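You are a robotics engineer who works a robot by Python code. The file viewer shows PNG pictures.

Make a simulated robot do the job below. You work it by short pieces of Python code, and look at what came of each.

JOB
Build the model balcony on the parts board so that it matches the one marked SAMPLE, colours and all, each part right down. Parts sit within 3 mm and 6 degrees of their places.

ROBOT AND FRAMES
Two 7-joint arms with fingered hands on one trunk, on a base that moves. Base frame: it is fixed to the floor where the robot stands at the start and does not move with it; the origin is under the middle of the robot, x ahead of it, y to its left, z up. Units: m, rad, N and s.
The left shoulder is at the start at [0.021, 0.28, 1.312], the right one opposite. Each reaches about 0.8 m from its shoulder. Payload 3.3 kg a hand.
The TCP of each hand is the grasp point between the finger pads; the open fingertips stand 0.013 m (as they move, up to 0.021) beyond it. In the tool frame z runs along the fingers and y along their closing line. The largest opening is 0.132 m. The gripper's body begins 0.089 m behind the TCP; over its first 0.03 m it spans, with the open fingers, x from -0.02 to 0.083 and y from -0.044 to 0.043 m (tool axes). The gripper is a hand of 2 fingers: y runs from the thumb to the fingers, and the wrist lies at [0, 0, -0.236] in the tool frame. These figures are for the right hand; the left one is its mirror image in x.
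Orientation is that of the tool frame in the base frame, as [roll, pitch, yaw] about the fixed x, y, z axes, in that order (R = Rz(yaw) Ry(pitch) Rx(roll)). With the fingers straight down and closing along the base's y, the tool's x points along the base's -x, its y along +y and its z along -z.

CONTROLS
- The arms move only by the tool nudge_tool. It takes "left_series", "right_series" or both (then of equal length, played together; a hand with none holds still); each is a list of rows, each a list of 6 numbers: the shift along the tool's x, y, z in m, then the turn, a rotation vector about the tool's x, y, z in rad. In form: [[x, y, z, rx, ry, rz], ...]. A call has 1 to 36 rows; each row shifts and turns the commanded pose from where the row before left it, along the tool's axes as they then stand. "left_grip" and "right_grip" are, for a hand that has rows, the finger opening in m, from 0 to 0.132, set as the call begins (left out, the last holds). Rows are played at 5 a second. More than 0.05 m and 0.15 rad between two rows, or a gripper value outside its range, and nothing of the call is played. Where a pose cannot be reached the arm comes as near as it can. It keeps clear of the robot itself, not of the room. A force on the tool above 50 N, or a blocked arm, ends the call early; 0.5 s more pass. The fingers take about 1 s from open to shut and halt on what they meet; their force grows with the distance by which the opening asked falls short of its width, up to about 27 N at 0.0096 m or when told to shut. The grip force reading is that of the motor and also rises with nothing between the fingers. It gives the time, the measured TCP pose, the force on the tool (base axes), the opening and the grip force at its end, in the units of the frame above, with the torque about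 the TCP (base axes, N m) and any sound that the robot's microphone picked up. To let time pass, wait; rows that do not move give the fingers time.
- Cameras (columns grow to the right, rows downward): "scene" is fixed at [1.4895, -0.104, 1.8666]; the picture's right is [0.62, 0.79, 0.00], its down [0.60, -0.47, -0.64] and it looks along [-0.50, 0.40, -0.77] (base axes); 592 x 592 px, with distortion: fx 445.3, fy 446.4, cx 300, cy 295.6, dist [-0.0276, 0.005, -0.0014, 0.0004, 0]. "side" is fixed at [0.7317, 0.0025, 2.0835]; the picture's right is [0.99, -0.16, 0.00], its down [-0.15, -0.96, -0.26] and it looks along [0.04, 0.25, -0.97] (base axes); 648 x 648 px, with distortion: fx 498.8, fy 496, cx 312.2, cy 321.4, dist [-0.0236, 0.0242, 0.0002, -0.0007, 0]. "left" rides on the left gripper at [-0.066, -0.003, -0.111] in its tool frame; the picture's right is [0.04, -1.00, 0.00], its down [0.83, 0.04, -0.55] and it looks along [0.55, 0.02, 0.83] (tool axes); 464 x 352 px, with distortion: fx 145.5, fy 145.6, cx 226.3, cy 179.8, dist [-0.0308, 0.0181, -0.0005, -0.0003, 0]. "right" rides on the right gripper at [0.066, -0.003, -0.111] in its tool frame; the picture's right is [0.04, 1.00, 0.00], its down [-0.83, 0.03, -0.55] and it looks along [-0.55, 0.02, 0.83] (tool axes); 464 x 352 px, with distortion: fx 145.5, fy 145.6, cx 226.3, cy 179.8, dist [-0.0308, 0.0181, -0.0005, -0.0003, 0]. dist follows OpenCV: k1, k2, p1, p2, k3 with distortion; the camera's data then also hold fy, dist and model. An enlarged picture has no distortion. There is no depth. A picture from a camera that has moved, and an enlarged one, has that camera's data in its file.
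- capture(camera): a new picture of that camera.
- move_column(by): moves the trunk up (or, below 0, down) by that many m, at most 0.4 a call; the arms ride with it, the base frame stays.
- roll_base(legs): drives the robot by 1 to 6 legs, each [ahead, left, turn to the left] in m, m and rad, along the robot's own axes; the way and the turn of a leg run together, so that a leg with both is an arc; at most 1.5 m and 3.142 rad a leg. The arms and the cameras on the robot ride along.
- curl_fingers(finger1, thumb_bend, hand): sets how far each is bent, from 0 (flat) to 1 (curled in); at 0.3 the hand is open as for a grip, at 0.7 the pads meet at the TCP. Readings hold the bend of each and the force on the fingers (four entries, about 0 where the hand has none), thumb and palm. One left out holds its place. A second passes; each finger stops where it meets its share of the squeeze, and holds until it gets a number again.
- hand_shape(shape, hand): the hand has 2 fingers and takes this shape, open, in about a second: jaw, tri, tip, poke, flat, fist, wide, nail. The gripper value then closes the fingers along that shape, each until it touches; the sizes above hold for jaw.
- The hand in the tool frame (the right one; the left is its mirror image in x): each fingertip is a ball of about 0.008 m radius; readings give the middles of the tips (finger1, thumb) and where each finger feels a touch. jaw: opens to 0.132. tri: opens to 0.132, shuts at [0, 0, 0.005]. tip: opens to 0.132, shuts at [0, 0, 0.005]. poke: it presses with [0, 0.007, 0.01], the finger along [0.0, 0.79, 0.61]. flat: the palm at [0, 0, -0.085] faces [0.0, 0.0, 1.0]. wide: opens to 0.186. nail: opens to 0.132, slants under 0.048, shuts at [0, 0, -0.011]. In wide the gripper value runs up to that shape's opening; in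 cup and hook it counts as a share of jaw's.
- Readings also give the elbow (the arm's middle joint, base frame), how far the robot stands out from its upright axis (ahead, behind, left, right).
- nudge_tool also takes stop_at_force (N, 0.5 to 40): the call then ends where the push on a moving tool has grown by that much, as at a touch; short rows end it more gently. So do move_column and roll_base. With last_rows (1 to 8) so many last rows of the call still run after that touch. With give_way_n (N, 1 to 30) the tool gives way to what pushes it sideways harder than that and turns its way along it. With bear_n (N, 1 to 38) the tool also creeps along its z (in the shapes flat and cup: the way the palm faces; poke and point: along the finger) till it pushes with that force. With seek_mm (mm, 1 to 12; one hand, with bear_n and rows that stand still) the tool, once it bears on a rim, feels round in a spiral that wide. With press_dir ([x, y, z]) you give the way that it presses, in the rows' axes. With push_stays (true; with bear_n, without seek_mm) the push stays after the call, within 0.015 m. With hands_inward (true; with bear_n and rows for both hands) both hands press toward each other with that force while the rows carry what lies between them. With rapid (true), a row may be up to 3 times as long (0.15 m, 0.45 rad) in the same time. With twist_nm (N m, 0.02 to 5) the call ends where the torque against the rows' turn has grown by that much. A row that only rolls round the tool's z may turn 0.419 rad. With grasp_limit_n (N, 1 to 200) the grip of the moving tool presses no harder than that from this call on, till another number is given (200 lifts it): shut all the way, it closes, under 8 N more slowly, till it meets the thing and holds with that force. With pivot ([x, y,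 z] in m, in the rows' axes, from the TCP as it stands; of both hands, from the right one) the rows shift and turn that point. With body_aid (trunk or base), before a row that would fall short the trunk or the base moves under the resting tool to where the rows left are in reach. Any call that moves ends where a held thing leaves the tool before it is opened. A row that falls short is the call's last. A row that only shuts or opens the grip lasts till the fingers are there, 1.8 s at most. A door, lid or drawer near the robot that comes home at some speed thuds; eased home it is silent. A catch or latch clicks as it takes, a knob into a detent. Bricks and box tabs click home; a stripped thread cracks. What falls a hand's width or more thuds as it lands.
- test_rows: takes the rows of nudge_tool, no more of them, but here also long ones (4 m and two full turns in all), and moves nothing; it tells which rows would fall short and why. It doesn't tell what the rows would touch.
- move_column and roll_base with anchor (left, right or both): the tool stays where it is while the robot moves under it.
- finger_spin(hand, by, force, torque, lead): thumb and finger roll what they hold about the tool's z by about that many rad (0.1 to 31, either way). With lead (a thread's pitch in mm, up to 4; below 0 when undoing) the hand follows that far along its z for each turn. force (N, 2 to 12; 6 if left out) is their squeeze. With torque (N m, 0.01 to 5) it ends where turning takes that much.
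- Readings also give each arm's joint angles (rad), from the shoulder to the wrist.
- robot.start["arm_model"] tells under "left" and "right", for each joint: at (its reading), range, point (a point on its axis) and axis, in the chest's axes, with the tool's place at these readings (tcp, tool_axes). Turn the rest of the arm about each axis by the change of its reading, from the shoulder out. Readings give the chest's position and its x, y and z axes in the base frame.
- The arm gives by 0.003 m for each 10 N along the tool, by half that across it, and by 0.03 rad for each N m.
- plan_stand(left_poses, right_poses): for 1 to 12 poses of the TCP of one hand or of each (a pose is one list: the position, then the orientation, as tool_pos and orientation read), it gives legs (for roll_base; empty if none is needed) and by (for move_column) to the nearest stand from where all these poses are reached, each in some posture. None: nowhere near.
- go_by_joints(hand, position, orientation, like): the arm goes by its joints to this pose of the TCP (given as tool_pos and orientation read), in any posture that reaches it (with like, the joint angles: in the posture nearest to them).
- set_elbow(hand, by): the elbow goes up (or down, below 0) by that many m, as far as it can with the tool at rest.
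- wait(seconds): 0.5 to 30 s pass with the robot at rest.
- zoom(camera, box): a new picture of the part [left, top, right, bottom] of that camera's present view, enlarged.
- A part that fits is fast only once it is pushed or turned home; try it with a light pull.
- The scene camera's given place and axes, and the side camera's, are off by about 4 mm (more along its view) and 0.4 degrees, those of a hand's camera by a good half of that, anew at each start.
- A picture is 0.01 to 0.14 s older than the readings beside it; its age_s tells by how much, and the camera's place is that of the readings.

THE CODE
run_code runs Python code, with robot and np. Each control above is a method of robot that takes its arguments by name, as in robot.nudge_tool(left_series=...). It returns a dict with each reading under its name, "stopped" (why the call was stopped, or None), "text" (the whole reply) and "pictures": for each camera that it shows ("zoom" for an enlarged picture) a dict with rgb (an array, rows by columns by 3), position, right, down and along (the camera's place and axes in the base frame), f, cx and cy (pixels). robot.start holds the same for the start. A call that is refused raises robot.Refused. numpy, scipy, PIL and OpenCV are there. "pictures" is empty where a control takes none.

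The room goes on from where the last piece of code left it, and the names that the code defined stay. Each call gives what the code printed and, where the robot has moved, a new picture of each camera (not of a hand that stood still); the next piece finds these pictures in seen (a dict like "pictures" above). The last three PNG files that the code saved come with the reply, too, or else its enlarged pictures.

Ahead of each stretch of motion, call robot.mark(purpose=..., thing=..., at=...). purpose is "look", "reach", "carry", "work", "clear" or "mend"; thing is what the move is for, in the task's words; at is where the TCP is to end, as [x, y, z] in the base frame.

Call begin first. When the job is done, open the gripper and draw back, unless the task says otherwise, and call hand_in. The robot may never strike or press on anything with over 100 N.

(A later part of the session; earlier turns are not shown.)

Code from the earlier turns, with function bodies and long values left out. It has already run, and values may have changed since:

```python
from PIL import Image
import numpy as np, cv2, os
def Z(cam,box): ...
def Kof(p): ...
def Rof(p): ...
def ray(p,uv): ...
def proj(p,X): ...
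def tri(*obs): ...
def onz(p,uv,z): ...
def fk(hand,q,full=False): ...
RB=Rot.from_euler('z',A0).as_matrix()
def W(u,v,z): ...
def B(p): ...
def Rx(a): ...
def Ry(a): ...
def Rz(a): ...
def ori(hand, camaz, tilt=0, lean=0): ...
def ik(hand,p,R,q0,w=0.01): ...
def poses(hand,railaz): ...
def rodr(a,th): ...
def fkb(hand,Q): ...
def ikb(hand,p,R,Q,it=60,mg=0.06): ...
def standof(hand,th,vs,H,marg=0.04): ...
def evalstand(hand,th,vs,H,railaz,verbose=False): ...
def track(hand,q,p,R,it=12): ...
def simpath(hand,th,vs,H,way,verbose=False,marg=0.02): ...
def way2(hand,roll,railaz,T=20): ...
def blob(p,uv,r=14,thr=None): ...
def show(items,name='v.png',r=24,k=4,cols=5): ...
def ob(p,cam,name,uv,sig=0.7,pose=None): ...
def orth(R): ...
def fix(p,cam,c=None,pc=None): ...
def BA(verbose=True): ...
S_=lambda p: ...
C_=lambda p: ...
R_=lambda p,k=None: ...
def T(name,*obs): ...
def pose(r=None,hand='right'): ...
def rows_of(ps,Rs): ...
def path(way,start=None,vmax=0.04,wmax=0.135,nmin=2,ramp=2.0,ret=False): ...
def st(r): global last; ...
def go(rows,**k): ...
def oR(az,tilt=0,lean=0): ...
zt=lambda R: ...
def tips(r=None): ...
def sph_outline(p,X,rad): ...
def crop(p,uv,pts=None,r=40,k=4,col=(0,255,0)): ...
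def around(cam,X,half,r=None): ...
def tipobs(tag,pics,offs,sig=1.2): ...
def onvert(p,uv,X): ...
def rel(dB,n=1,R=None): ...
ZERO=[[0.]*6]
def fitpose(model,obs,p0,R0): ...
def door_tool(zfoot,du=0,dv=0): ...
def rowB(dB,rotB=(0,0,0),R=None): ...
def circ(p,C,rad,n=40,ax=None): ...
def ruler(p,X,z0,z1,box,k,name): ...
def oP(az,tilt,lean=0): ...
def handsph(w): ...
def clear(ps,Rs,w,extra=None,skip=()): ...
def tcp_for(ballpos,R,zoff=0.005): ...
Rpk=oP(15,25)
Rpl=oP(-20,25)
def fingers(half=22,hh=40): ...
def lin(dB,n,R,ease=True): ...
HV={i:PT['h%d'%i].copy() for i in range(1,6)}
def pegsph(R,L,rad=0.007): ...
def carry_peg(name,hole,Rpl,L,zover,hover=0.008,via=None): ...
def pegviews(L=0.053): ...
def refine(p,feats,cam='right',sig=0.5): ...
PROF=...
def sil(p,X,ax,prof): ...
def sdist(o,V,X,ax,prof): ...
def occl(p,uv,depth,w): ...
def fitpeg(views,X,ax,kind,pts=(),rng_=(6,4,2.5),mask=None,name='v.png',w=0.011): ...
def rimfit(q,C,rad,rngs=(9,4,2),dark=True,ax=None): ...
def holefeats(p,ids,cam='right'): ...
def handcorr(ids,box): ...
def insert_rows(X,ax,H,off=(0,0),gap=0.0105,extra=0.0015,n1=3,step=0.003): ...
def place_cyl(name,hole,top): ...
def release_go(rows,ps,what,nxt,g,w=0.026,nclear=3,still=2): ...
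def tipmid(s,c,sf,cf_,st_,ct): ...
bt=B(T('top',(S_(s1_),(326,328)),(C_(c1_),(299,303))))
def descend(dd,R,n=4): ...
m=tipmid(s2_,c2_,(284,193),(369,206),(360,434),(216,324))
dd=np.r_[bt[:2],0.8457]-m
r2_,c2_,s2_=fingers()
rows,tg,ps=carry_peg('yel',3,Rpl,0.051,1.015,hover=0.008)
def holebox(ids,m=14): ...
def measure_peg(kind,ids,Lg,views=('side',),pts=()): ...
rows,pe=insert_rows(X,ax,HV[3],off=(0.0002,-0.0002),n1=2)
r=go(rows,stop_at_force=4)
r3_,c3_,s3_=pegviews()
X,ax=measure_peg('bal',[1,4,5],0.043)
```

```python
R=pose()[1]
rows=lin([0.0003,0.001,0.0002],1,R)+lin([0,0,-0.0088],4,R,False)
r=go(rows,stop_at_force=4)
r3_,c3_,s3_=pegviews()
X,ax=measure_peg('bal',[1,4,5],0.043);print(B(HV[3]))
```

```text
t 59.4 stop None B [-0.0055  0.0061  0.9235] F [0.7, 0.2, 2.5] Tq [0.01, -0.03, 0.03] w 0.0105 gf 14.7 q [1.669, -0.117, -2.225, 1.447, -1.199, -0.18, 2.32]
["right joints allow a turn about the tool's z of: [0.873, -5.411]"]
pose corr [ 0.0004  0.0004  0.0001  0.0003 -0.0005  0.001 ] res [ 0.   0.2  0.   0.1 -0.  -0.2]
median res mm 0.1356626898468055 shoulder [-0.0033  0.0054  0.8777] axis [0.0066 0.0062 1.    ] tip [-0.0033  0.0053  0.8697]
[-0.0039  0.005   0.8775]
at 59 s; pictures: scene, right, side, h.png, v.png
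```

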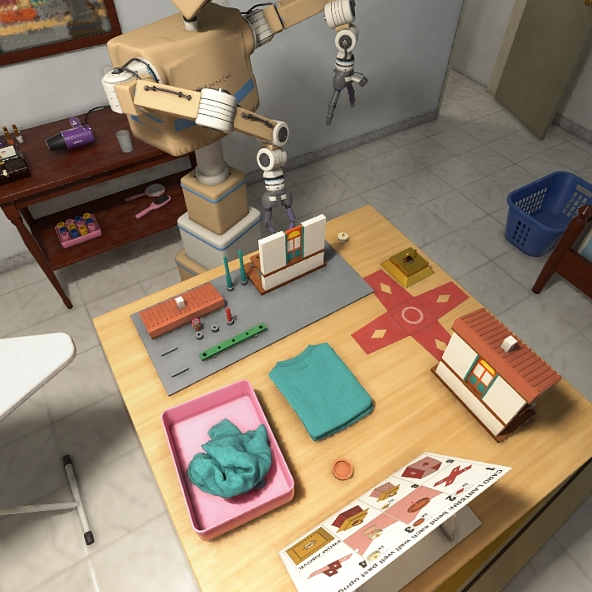

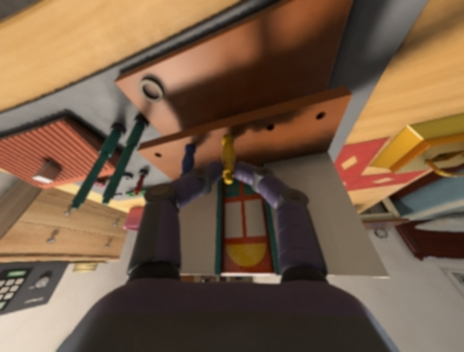

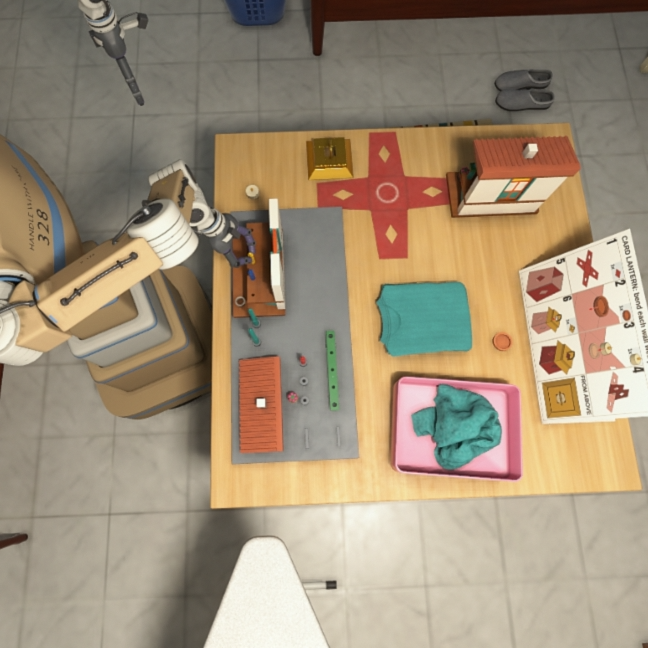

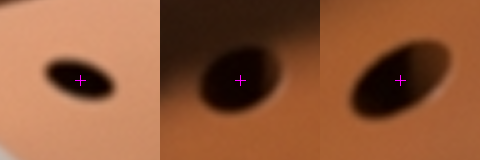

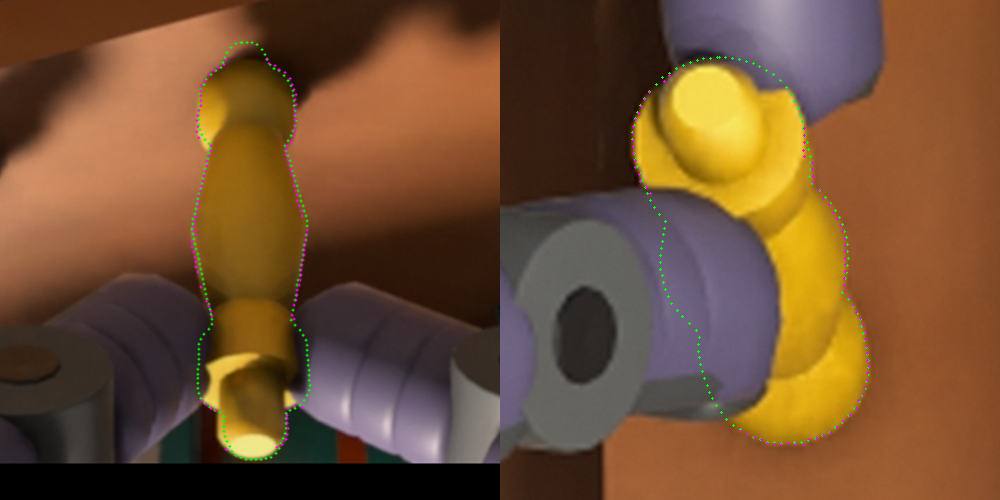

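```python
place_cyl('yel',3,0.932)
def leave_and_reach(what,nxt,g,pre,Rn,via,w_rel,w_next,rise=0.025,dry=False,still=1):
    p,R=pose();p1=p+[0,0,rise]
    rows1=lin([0,0,rise],3,R)
    rows2,ps,Rr=path(via+[(pre,Rn)],start=(p1,R),ret=True,vmax=0.037,ramp=2)
    print(len(rows2),clear([p,p1],[R,R],w_rel),clear(ps,Rr,max(w_rel,w_next)),clear([pre,g],[Rn,Rn],w_next))
    if dry: print(robot.test_rows(right_series=rows1+rows2)['text']);return
    robot.mark(purpose='clear',thing=what,at=list(map(float,p1)))
    go(ZERO*(still+1)+rows1,right_grip=w_rel)
    robot.mark(purpose='reach',thing=nxt,at=list(map(float,g)))
    return go(rows2,right_grip=w_next) if abs(w_next-w_rel)>0.003 else go(rows2)
g=tcp_for(W(0.1152,-0.2502,0.8457),Rpk);pre=g+[0,0,0.025]
via=[(W(0.0,-0.04,0.985),oP(-16,25)),(W(0.03,-0.15,0.99),oP(0,25)),(pre+RB@[-0.008,0.003,0.045],Rpk)]
leave_and_reach('yellow baluster','red baluster',g,pre,Rpk,via,0.024,0.024,dry=True)
```

```text
12 {'yel': np.float64(3.8), 'blu': np.float64(6.1)} {'wall': np.float64(19.1), 'red': np.float64(10.2), 'yel': np.float64(8.4), 'blu': np.float64(14.4)} {'red': np.float64(4.3)}
every row is in reach
right fingertips at the last pose, as now bent (base frame): [[0.737, 0.239, 0.87], [0.74, 0.217, 0.87]]
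at 59 s; pictures: scene, side
```

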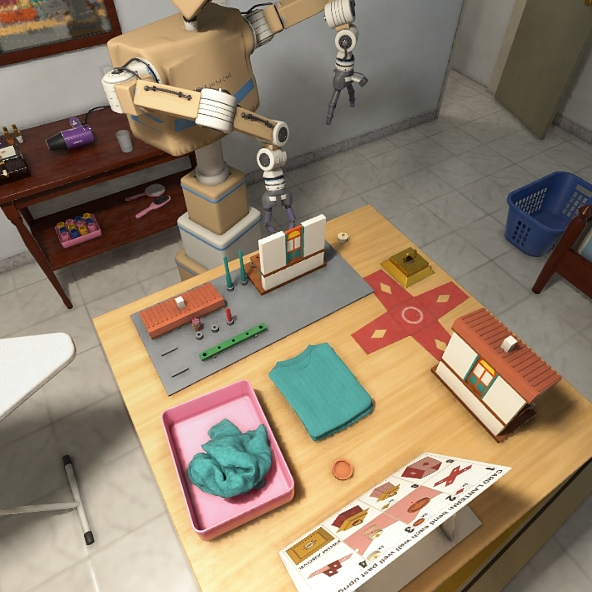

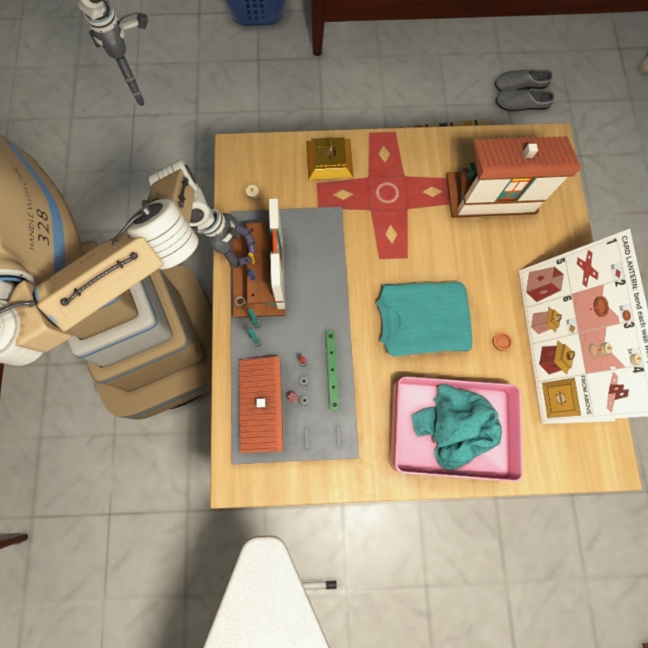

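```python
via=[(W(-0.004,-0.04,0.985),oP(-16,25)),(W(0.02,-0.15,0.995),oP(0,25)),(pre+RB@[-0.008,0.003,0.045],Rpk)]
r=leave_and_reach('yellow baluster','red baluster',g,pre,Rpk,via,0.024,0.024)
print(B(pre),r['right_fingertips'],[B(t) for t in tips()])
r1_,c1_,s1_=fingers()
```

```text
12 {'yel': np.float64(3.8), 'blu': np.float64(6.1)} {'wall': np.float64(27.6), 'red': np.float64(10.2), 'yel': np.float64(8.4), 'blu': np.float64(14.5)} {'red': np.float64(4.3)}
t 61.4 stop None B [-0.007   0.0048  0.9474] F [0.2, -0.7, -0.9] Tq [0.05, 0.01, 0.01] w 0.0236 gf 0.1 q [1.728, -0.091, -2.182, 1.508, -1.241, -0.155, 2.335]
["right joints allow a turn about the tool's z of: [0.698, -5.411]"]
t 64.2 stop None B [ 0.1126 -0.2559  0.8742] F [-0.3, -0.1, 0.8] Tq [-0.04, 0.03, -0.02] w 0.0236 gf 0.1 q [1.482, 0.988, -2.145, 1.587, -0.567, -0.337, 0.639]
["right joints allow a turn about the tool's z of: [2.618, -3.84]"]
[ 0.1132 -0.2507  0.8752] [[-0.0007, 0.0198, 0.0053], [0.0007, -0.0206, 0.0057]] [array([ 0.1102, -0.236 ,  0.8697]), array([ 0.1196, -0.2753,  0.8687])]
at 64 s; pictures: scene, right, side, 179_zoom.png, 180_zoom.png, 181_zoom.png
```

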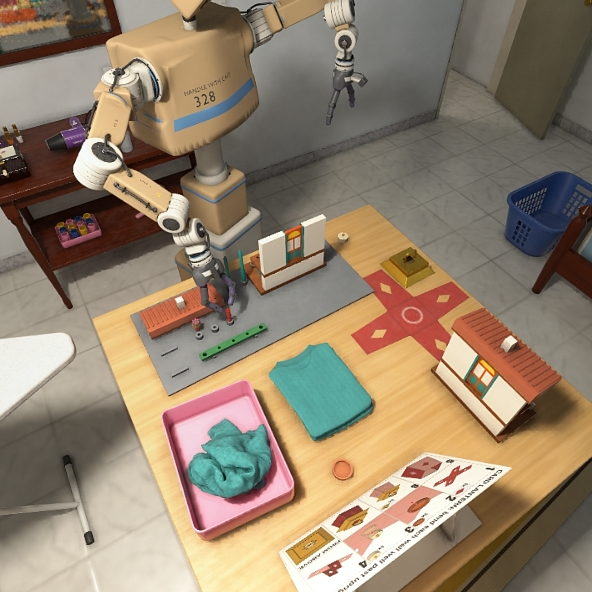

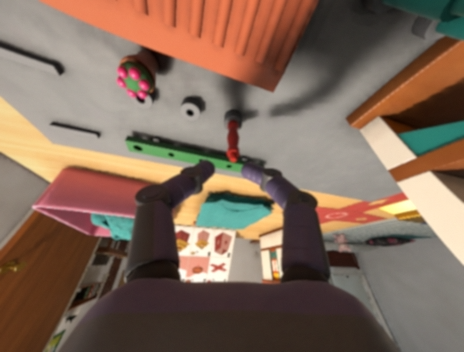

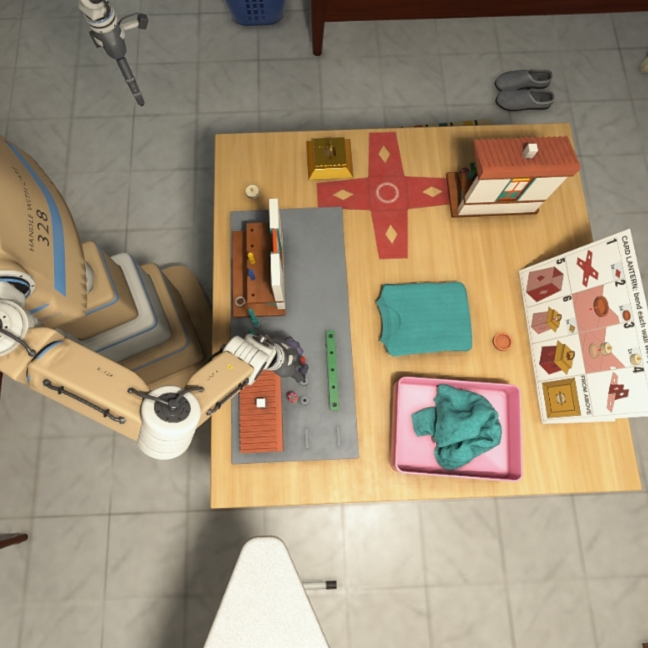

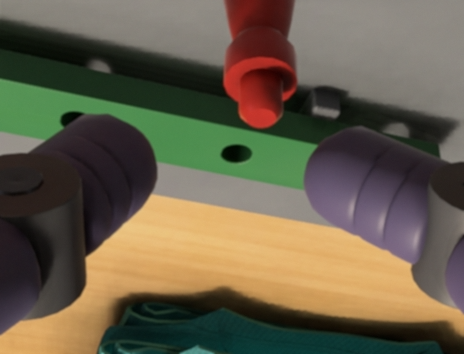

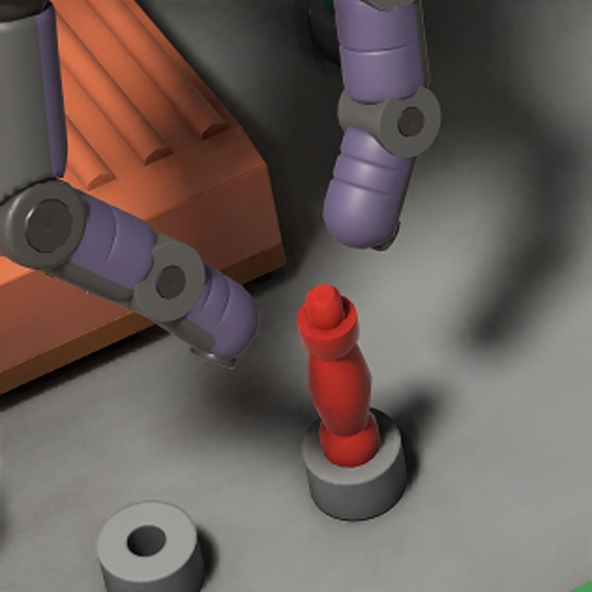

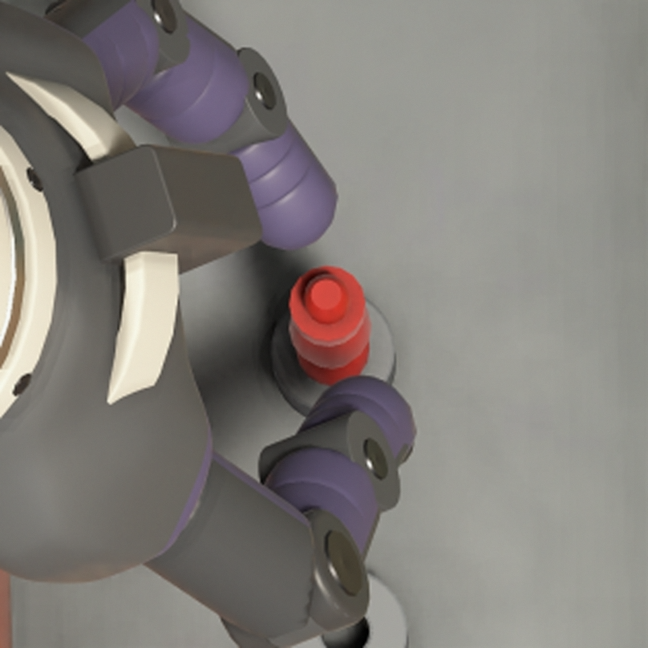

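```python
m=tipmid(s1_,c1_,(290,202),(360,211),(364,427),(222,322))
bt=B(T('top',(S_(s1_),(325,296)),(C_(c1_),(322,294))))
dd=np.r_[bt[:2],0.8455]-m+[0.0005,-0.0013,0];print(dd)
r=go(descend(dd,Rpk,5))
r2_,c2_,s2_=fingers()
```

```text
finger [ 0.1102 -0.2367  0.871 ] [0.0001, 0.0001]
thumb [ 0.1211 -0.2751  0.8697] [0.0003, 0.0003]
mid [ 0.1156 -0.2559  0.8704] read [ 0.1149 -0.2557  0.8692]
top [ 0.1152 -0.2503  0.8566] [0.0002, 0.0002]
[ 0.0001  0.0043 -0.0249]
t 66.3 stop None B [ 0.1124 -0.2474  0.8496] F [-0.4, -0.6, 0.1] Tq [0.02, 0.02, 0.02] w 0.0236 gf 0.1 q [1.401, 0.929, -2.14, 1.51, -0.504, -0.339, 0.632]
["right joints allow a turn about the tool's z of: [2.618, -3.84]"]
at 66 s; pictures: scene, right, side, 185_zoom.png, 186_zoom.png, 187_zoom.png
```

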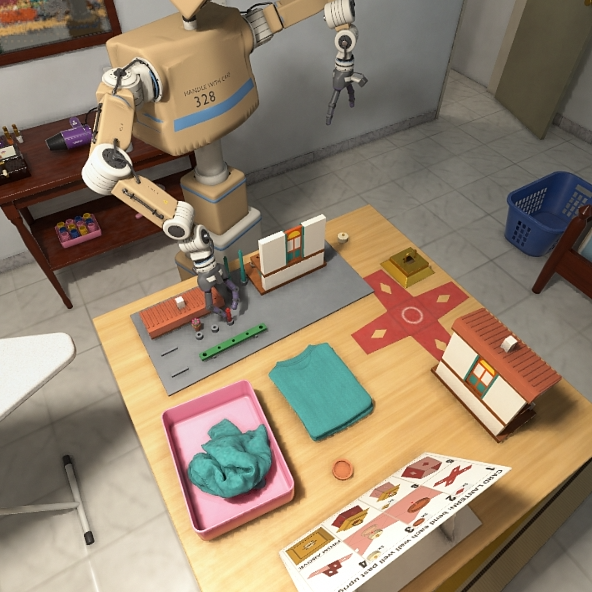

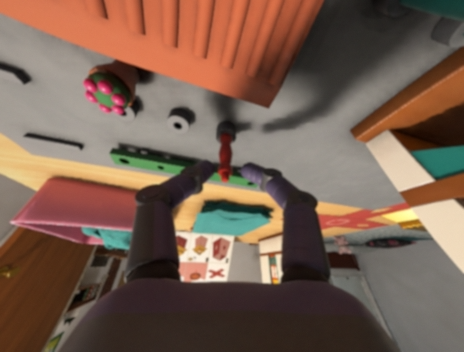

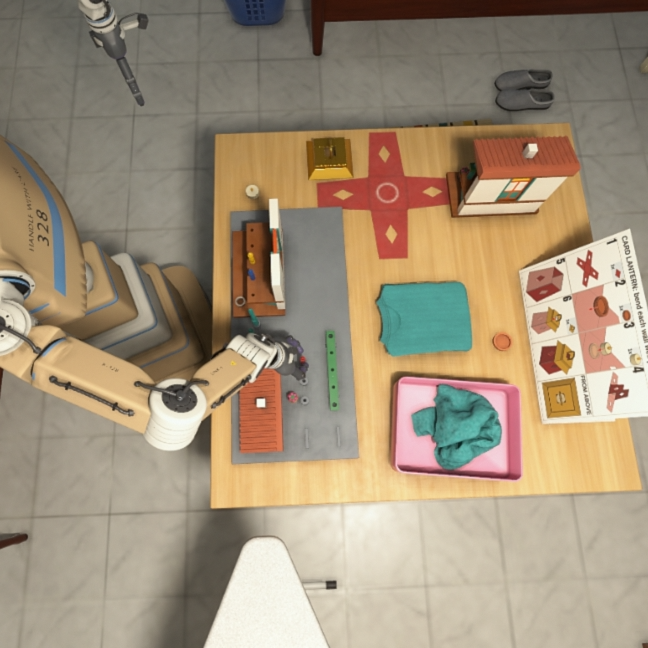

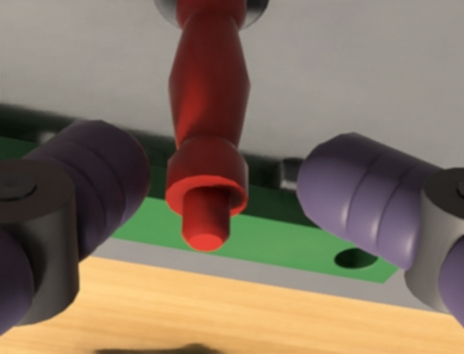

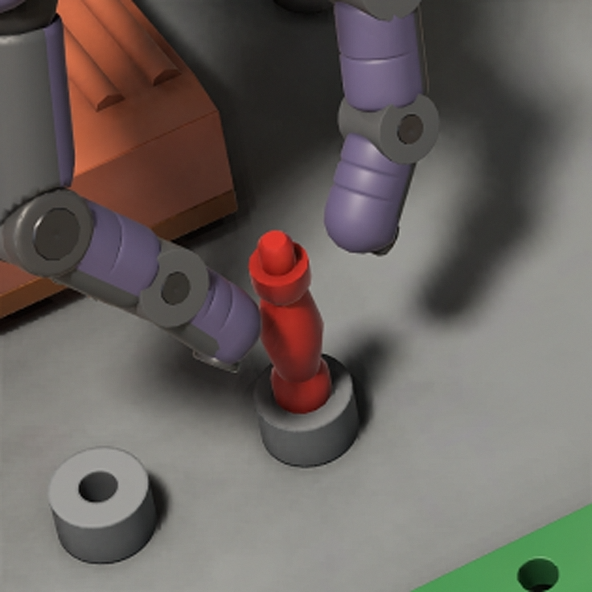

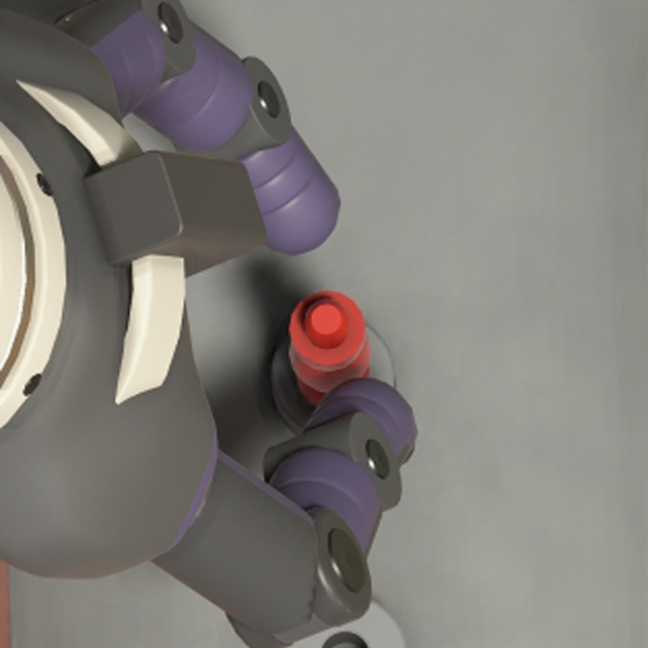

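```python
m=tipmid(s2_,c2_,(293,207),(361,215),(365,429),(224,326))
dd=np.r_[bt[:2],0.8455]-m;print(dd)
assert np.abs(dd).max()<0.005
r=go(lin(dd,2,Rpk))
r=go(ZERO,right_grip=0.0,grasp_limit_n=15)
print(r['right_fingertips'],r['right_finger forces'])
r2_,c2_,s2_=fingers()
rows,tg,ps=carry_peg('red',4,Rpl,0.051,1.02,hover=0.006,via=[(W(0.06,-0.19,0.99),oP(8,25)),(W(0.005,-0.1,1.015),oP(-10,25)),(W(-0.005,0.03,1.0),Rpl)])
```

```text
finger [ 0.1104 -0.2282  0.8455] [0.0002, 0.0002]
thumb [ 0.1211 -0.2669  0.844 ] [0.0004, 0.0004]
mid [ 0.1157 -0.2475  0.8447] read [ 0.1148 -0.2471  0.8446]
[-0.0005 -0.0028  0.0008]
t 67.0 stop None B [ 0.1115 -0.2491  0.8503] F [0.0, -0.8, -0.2] Tq [-0.05, 0.01, 0.01] w 0.0236 gf 0.0 q [1.403, 0.937, -2.142, 1.515, -0.504, -0.337, 0.627]
["right joints allow a turn about the tool's z of: [2.618, -3.84]"]
t 68.1 stop None B [ 0.1115 -0.2489  0.8502] F [0.2, 0.3, 0.3] Tq [0.0, 0.02, -0.03] w 0.0079 gf 14.7 q [1.403, 0.937, -2.142, 1.515, -0.504, -0.337, 0.627]
["right joints allow a turn about the tool's z of: [2.618, -3.84]"]
[[0.0004, 0.013, 0.0052], [0.0, -0.011, 0.004]] [12.0, 0.0, 0.0, 0.0, 11.9, 0.0]
17 {'wall': np.float64(24.9), 'floor': np.float64(6.0), 'board': np.float64(3.7), 'pilA': np.float64(25.2), 'yel': np.float64(13.7), 'blu': np.float64(24.1)}
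at 68 s; pictures: scene, right, side, 192_zoom.png, 193_zoom.png, 194_zoom.png
```

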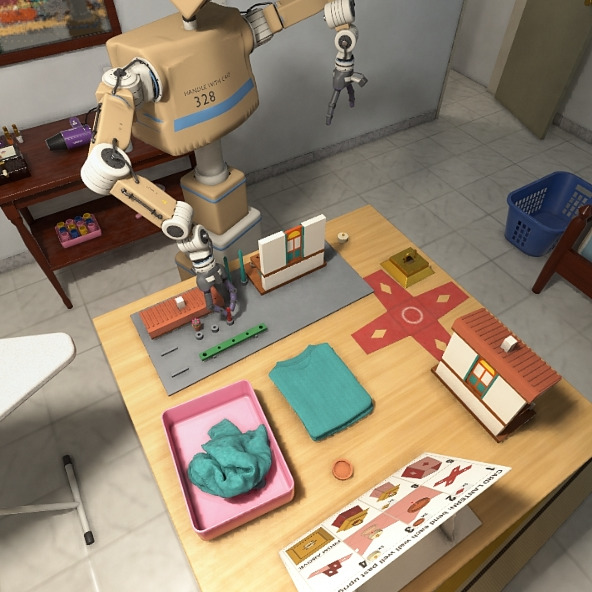

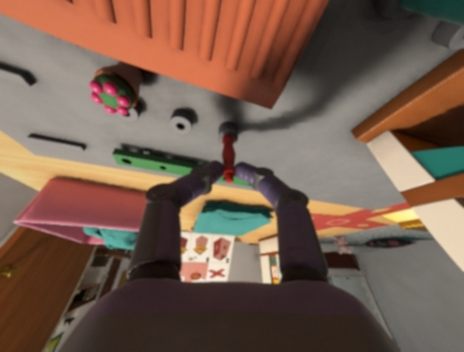

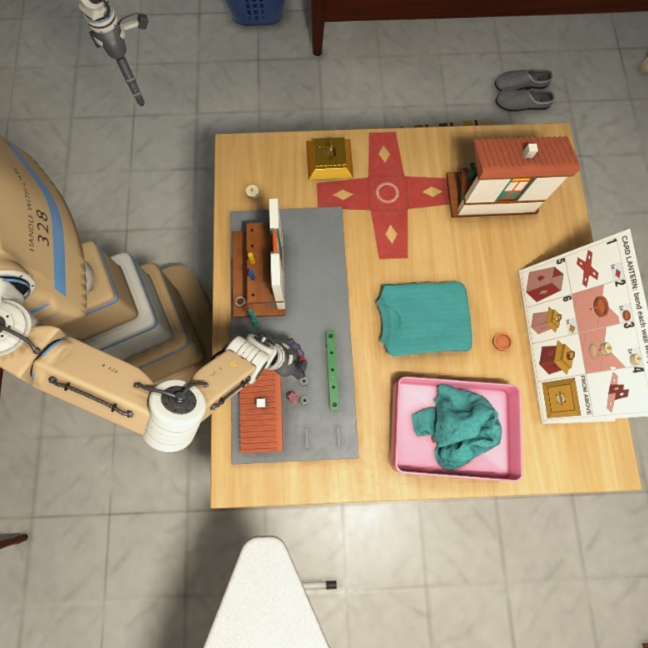

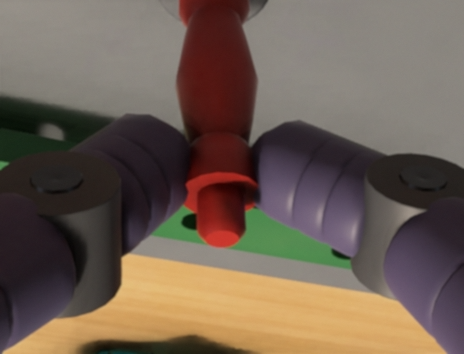

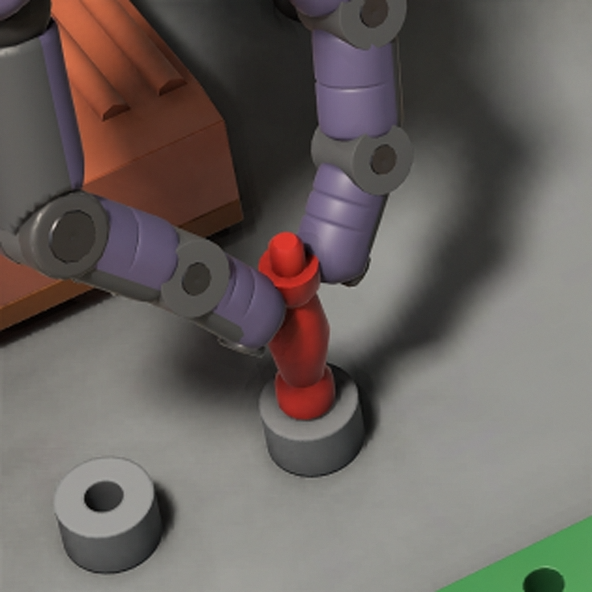

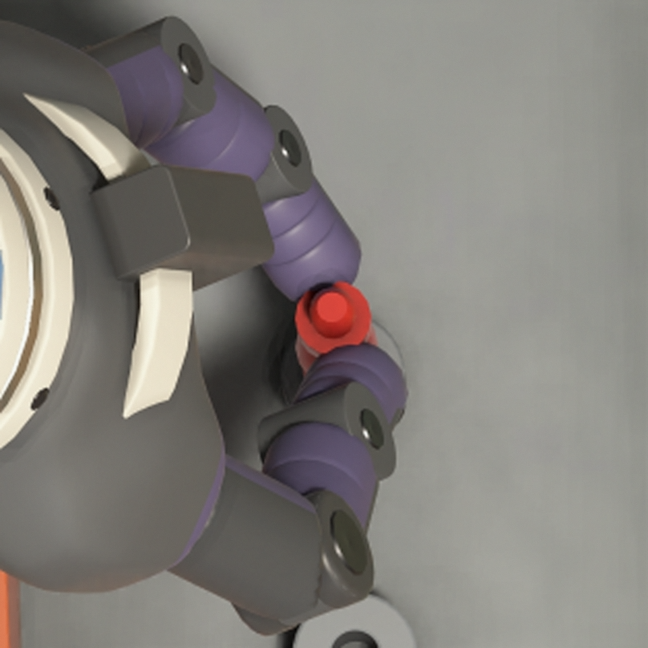

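```python
robot.mark(purpose='carry',thing='red baluster',at=list(map(float,tg-[0,0,0.014])))
r=go(rows+ZERO)
print(r['right_fingertips'],r['right_finger forces'],B(tg))
r3_,c3_,s3_=pegviews()
X,ax=measure_peg('bal',[1,4,5],0.043);print(B(HV[4]))
Image.fromarray(np.hstack([cv2.resize(r3_['rgb'],(854,648)),s3_['rgb']])).save('w.png')
```

```text
t 72.8 stop None B [-0.0041  0.0496  0.9372] F [0.1, -0.5, -1.0] Tq [0.01, 0.0, 0.0] w 0.0083 gf 14.6 q [1.681, -0.269, -2.232, 1.192, -1.218, -0.014, 2.22]
["right joints allow a turn about the tool's z of: [0.873, -0.873]"]
[[0.0003, 0.0117, 0.005], [0.0, -0.011, 0.004]] [13.8, 0.0, 0.1, 0.0, 13.9, 0.0] [-0.006   0.0505  0.939 ]
pose corr [-0.0004  0.0009 -0.0001  0.0004 -0.0001  0.0007] res [ 0.   0.1 -0.   0.   0.  -0.1]
median res mm 0.12102983814303146 shoulder [-0.0016  0.0486  0.8925] axis [0.0195 0.0391 0.999 ] tip [-0.0018  0.0483  0.8845]
[-0.004   0.0498  0.8774]
at 73 s; pictures: scene, right, side, h.png, v.png, w.png
```

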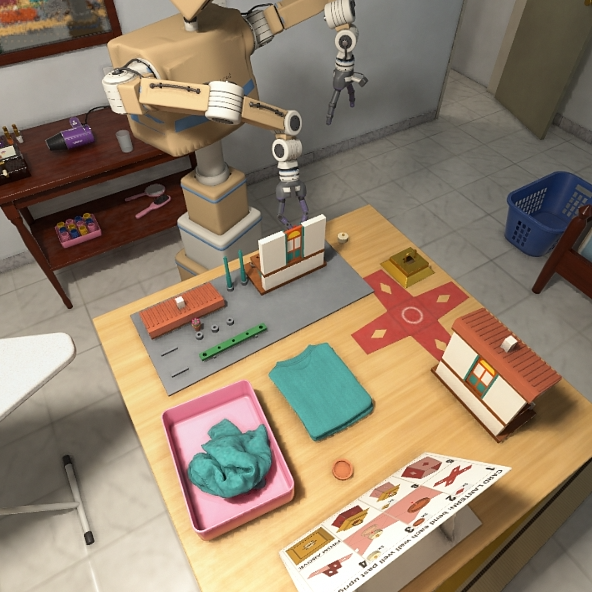

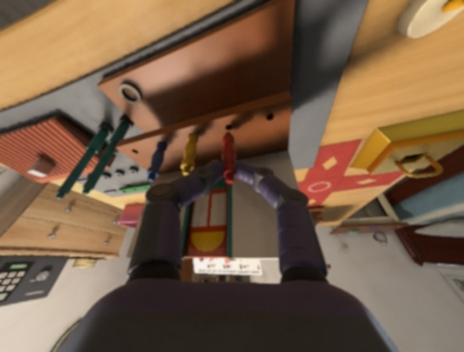

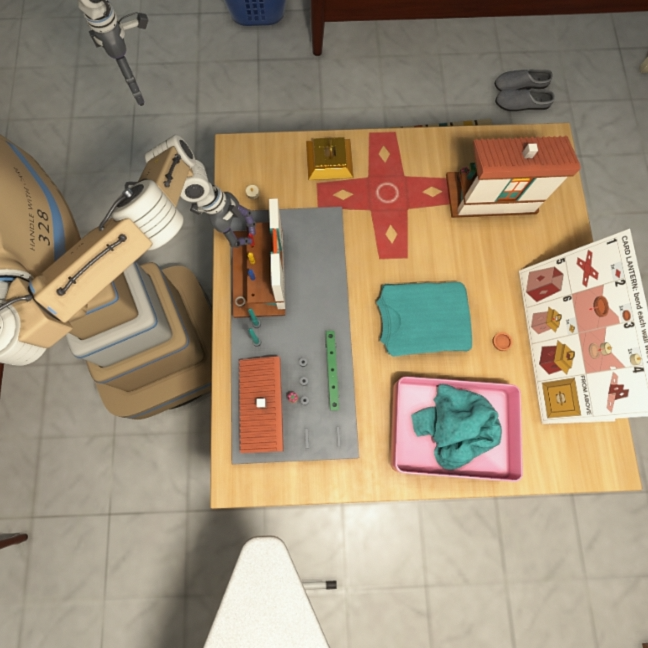

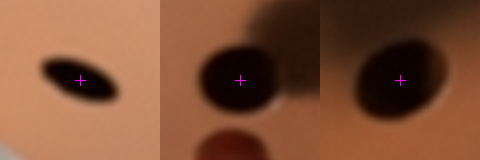

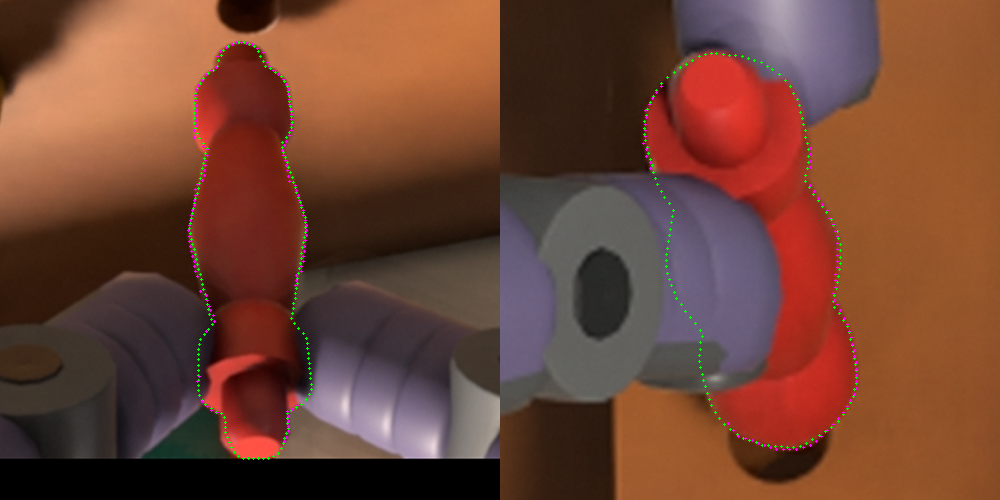

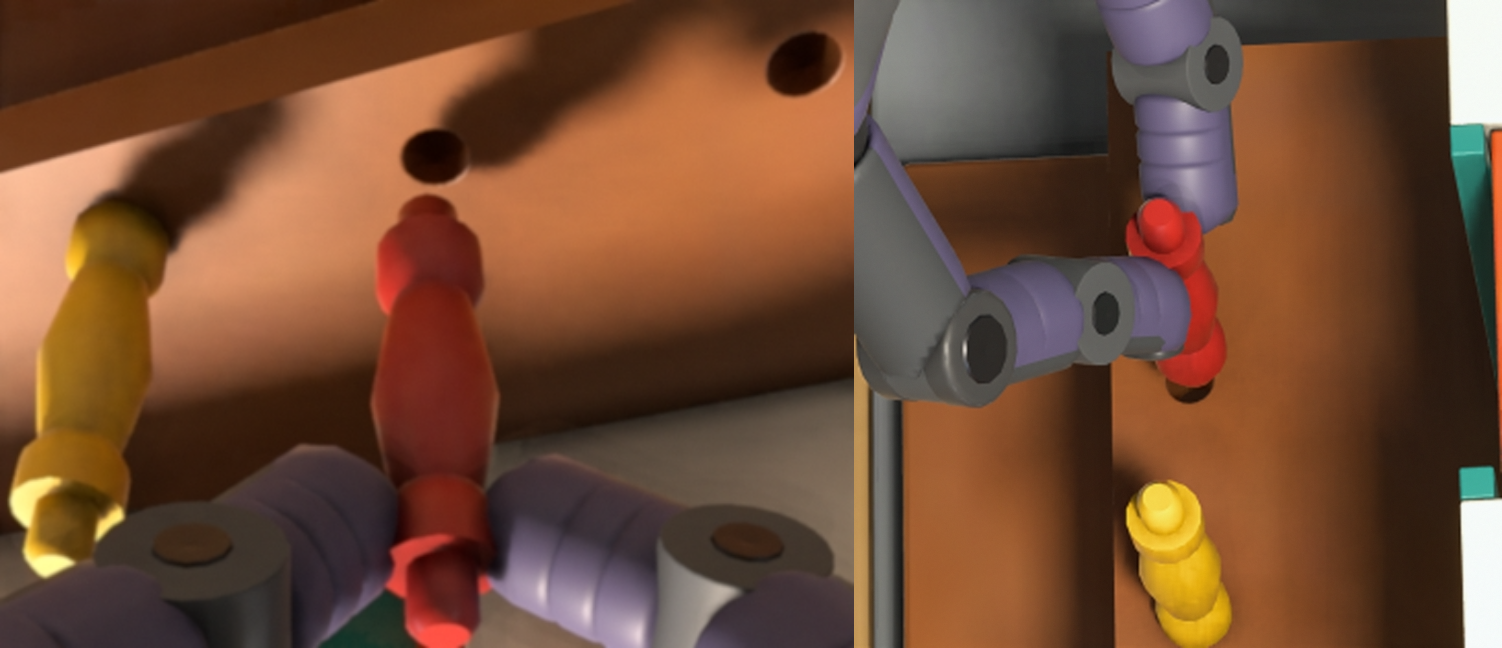

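```python
rows,pe=insert_rows(X,ax,HV[4],off=(0.0005,0.0004),n1=3)
robot.mark(purpose='work',thing='red baluster',at=list(map(float,pe)))
r=go(rows,stop_at_force=4)
r3_,c3_,s3_=pegviews()
X,ax=measure_peg('bal',[1,5],0.043);print(B(HV[4]))
```

```text
end [-0.0068  0.0495  0.9206]
t 74.8 stop None B [-0.0068  0.0513  0.9233] F [0.1, -1.5, 1.8] Tq [-0.01, -0.03, 0.01] w 0.0084 gf 14.4 q [1.611, -0.234, -2.192, 1.204, -1.218, -0.131, 2.231]
["right joints allow a turn about the tool's z of: [0.873, -1.222]"]
pose corr [ 0.0006  0.0002  0.0006  0.0004 -0.0008  0.0013] res [ 0.1  0.2 -0.  -0.2]
median res mm 0.14039882797027387 shoulder [-0.0035  0.0503  0.8776] axis [0.001  0.0031 1.    ] tip [-0.0035  0.0503  0.8696]
[-0.004   0.0498  0.8774]
at 75 s; pictures: scene, right, side, h.png, v.png
```

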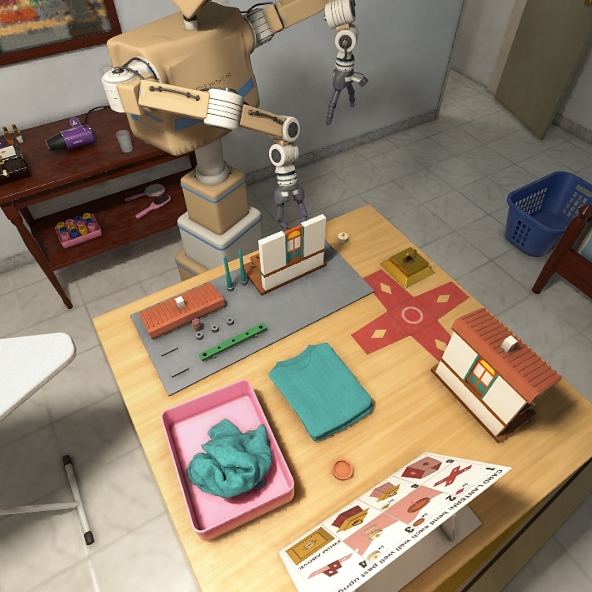

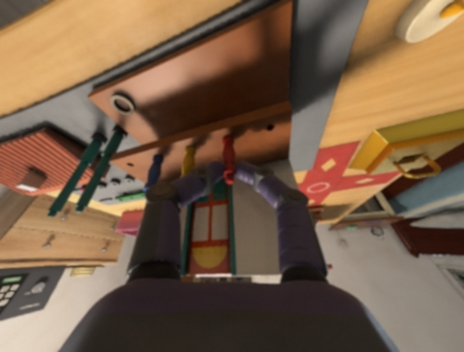

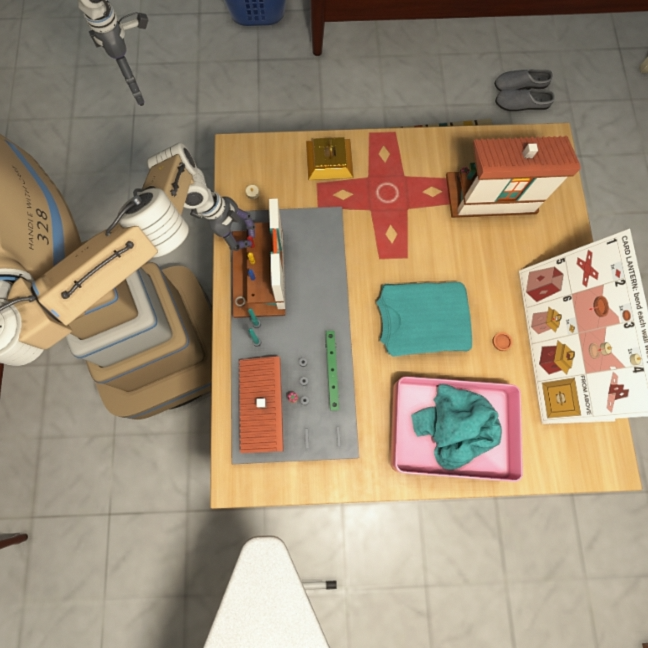

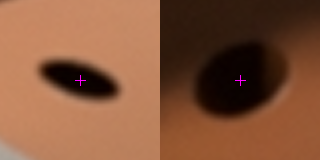

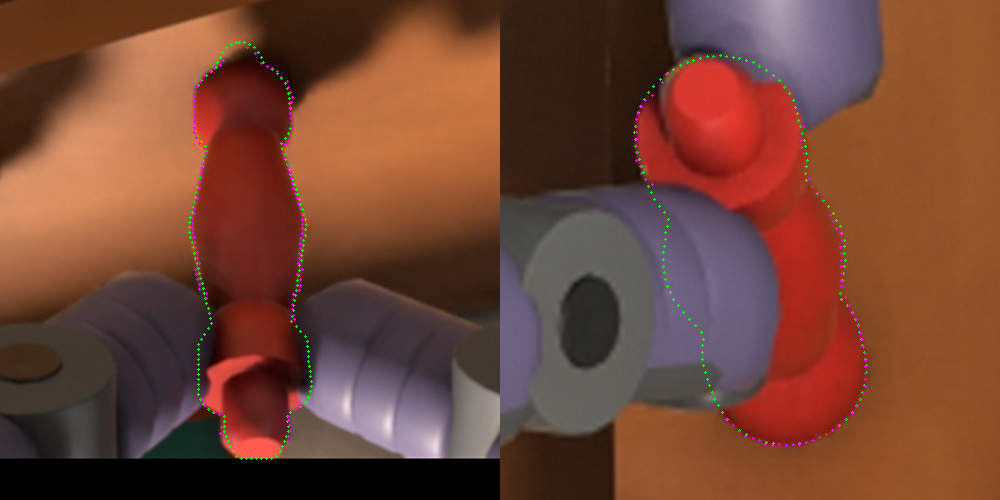

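```python
place_cyl('red',4,0.932)
PROF['pil']=np.array([[-8,2.6],[-5,3.5],[-0.01,3.5],[0,7],[46.2,7],[46.21,5.2],[126,5.2],[126.01,3.5],[131.5,3.5],[134,2.6]])/1000
cp=around('scene',W(-0.0045,-0.165,0.868),27);sp=around('side',W(-0.0045,-0.165,0.868),25)
PIL={}
for n,v in(('pilA',-0.14),('pilB',-0.19)):
    PIL[n]=fitpeg([C_(cp),S_(sp)],W(-0.0045,v,0.802),np.array([0,0,1.]),'pil',name=n+'.png')
GZ=0.905
Rpk=oP(-20,25)
def on_axis(n,z): X,ax=PIL[n];return X+ax*(z-X[2])/ax[2]
g=tcp_for(on_axis('pilA',GZ),Rpk);pre=g+RB@[-0.016,0.006,0.02]
via=[(W(-0.012,0.0,0.975),oP(-20,25)),(pre+RB@[-0.002,0.02,0.045],Rpk)]
leave_and_reach('red baluster','pillar',g,pre,Rpk,via,0.024,0.024,dry=True)
for az in(-15,0,15):
    R5=oP(az,25);P=[pose()[0],g+[0,0,0.1],W(-0.006,-0.05,1.075),W(-0.006,0.095,1.05),W(-0.006,0.095,0.982)];Rs=[pose()[1],Rpk,R5,R5,R5]
    print(az,robot.test_rows(right_series=rows_of(P,Rs))['text'].split('\n')[0])
```

```text
median res mm 0.21947746928105072 shoulder [-0.0044 -0.1403  0.8019] axis [-0.0013 -0.0015  1.    ] tip [-0.0044 -0.1403  0.7939]
median res mm 0.22351638355126885 shoulder [-0.0043 -0.1903  0.8022] axis [-0.0006 -0.      1.    ] tip [-0.0043 -0.1903  0.7942]
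8 {'red': np.float64(3.9), 'yel': np.float64(7.5)} {'pilA': np.float64(10.0), 'pilB': np.float64(25.4), 'red': np.float64(8.1), 'yel': np.float64(13.4), 'blu': np.float64(29.9)} {'floor': np.float64(23.7), 'pilA': np.float64(4.1), 'pilB': np.float64(9.2), 'blu': np.float64(29.6)}
every row is in reach
right fingertips at the last pose, as now bent (base frame): [[0.623, 0.368, 0.923], [0.612, 0.347, 0.924]]
-15 every row is in reach
0 every row is in reach
15 every row is in reach
at 75 s; pictures: scene, side, pilA.png, pilB.png
```

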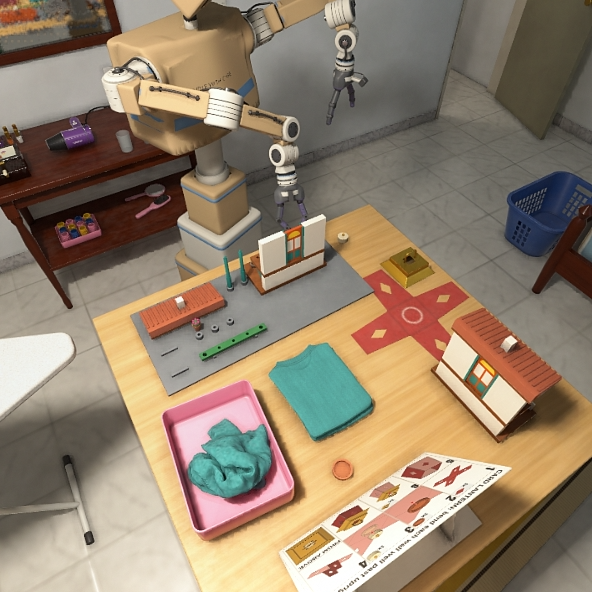

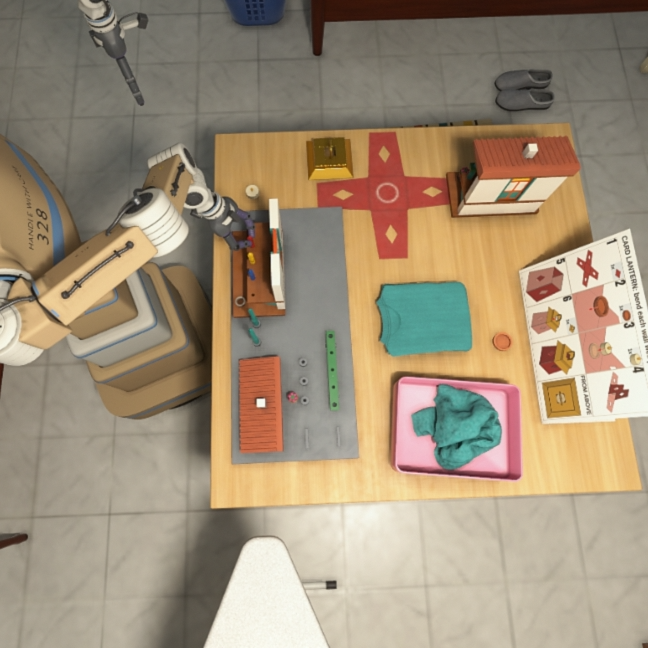

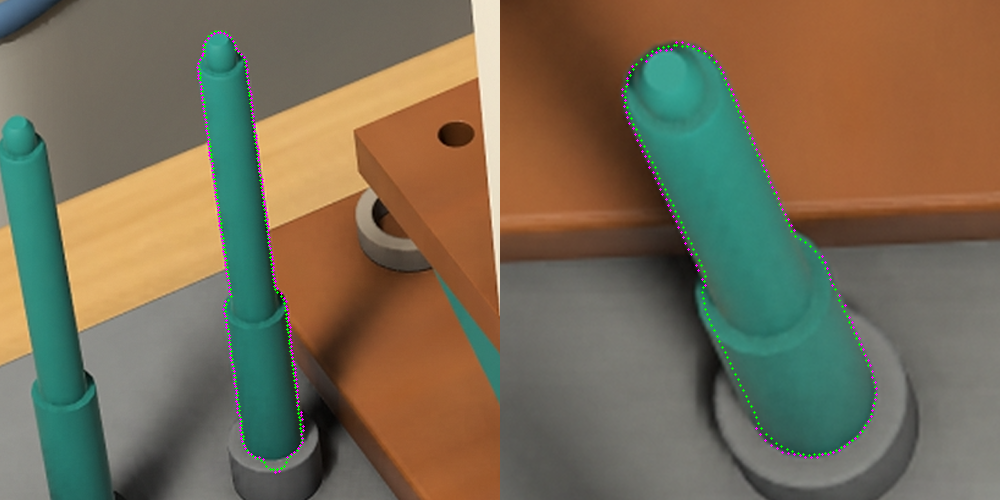

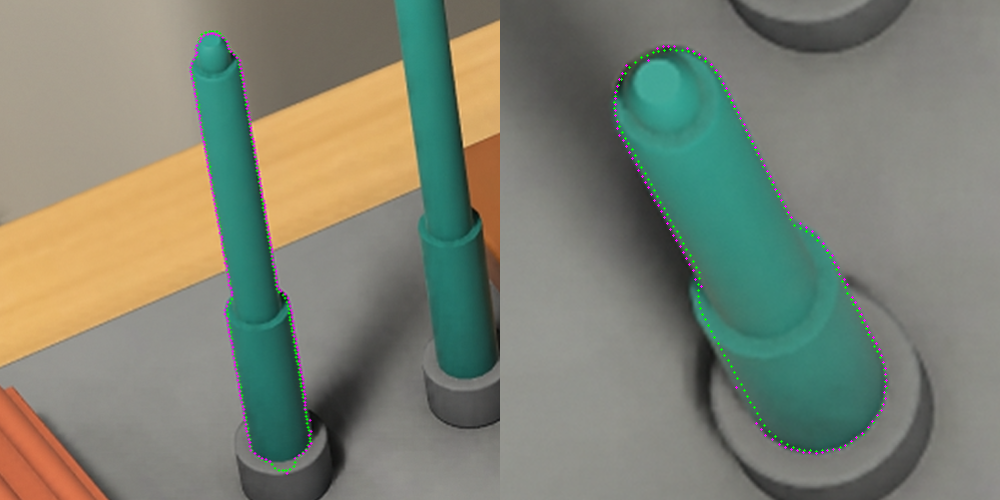

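```python
PROF['pil'][5:7,1]=0.0055
def leave_and_reach(what,nxt,g,pre,Rn,via,w_rel,w_next,rise=(0,0,0.025),dry=False,still=2,vmax=0.035):
    p,R=pose();p1=p+RB@np.array(rise)
    rows1=lin(rise,3,R)
    rows2,ps,Rr=path(via+[(pre,Rn)],start=(p1,R),ret=True,vmax=vmax,ramp=3)
    print(len(rows2),clear([p,p1],[R,R],w_rel),clear(ps,Rr,max(w_rel,w_next)),clear([pre,g],[Rn,Rn],w_next))
    if dry: print(robot.test_rows(right_series=rows2 if len(rows2)>33 else rows1+rows2)['text']);return
    robot.mark(purpose='clear',thing=what,at=list(map(float,p1)))
    go(ZERO*still+rows1,right_grip=w_rel)
    robot.mark(purpose='reach',thing=nxt,at=list(map(float,g)))
    return go(rows2+ZERO,right_grip=w_next) if abs(w_next-w_rel)>0.003 else go(rows2+ZERO)
pre=g+RB@[-0.02,0.007,0.02]
via=[(W(-0.018,0.0,0.975),oP(-20,25)),(pre+RB@[-0.003,0.02,0.045],Rpk)]
r=leave_and_reach('red baluster','pillar',g,pre,Rpk,via,0.025,0.025)
print(B(pre),r['right_fingertips'],[B(t) for t in tips()])
r1_,c1_,s1_=fingers()
```

```text
9 {'red': np.float64(4.4), 'yel': np.float64(7.3)} {'pilA': np.float64(13.4), 'pilB': np.float64(29.0), 'red': np.float64(8.5), 'yel': np.float64(13.5)} {'floor': np.float64(23.4), 'pilA': np.float64(4.6), 'pilB': np.float64(9.0), 'blu': np.float64(29.2)}
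t 76.7 stop None B [-0.0082  0.0508  0.9478] F [-0.4, 0.1, 0.1] Tq [-0.02, 0.04, 0.01] w 0.0256 gf 0.2 q [1.669, -0.211, -2.145, 1.265, -1.264, -0.113, 2.246]
["right joints allow a turn about the tool's z of: [0.873, -1.571]"]
t 79.6 stop None B [-0.0262 -0.1344  0.928 ] F [0.9, 0.8, 0.5] Tq [-0.01, 0.0, -0.02] w 0.0256 gf 0.1 q [1.751, 0.243, -2.314, 2.028, -1.211, -0.421, 2.496]
["right joints allow a turn about the tool's z of: [0.524, -5.585]"]
[-0.0265 -0.1327  0.9295] [[0.0006, 0.0203, 0.0057], [-0.0005, -0.0214, 0.0038]] [array([-0.0175, -0.1159,  0.9226]), array([-0.0315, -0.1552,  0.9247])]
at 80 s; pictures: scene, right, side, 222_zoom.png, 223_zoom.png, 224_zoom.png
```

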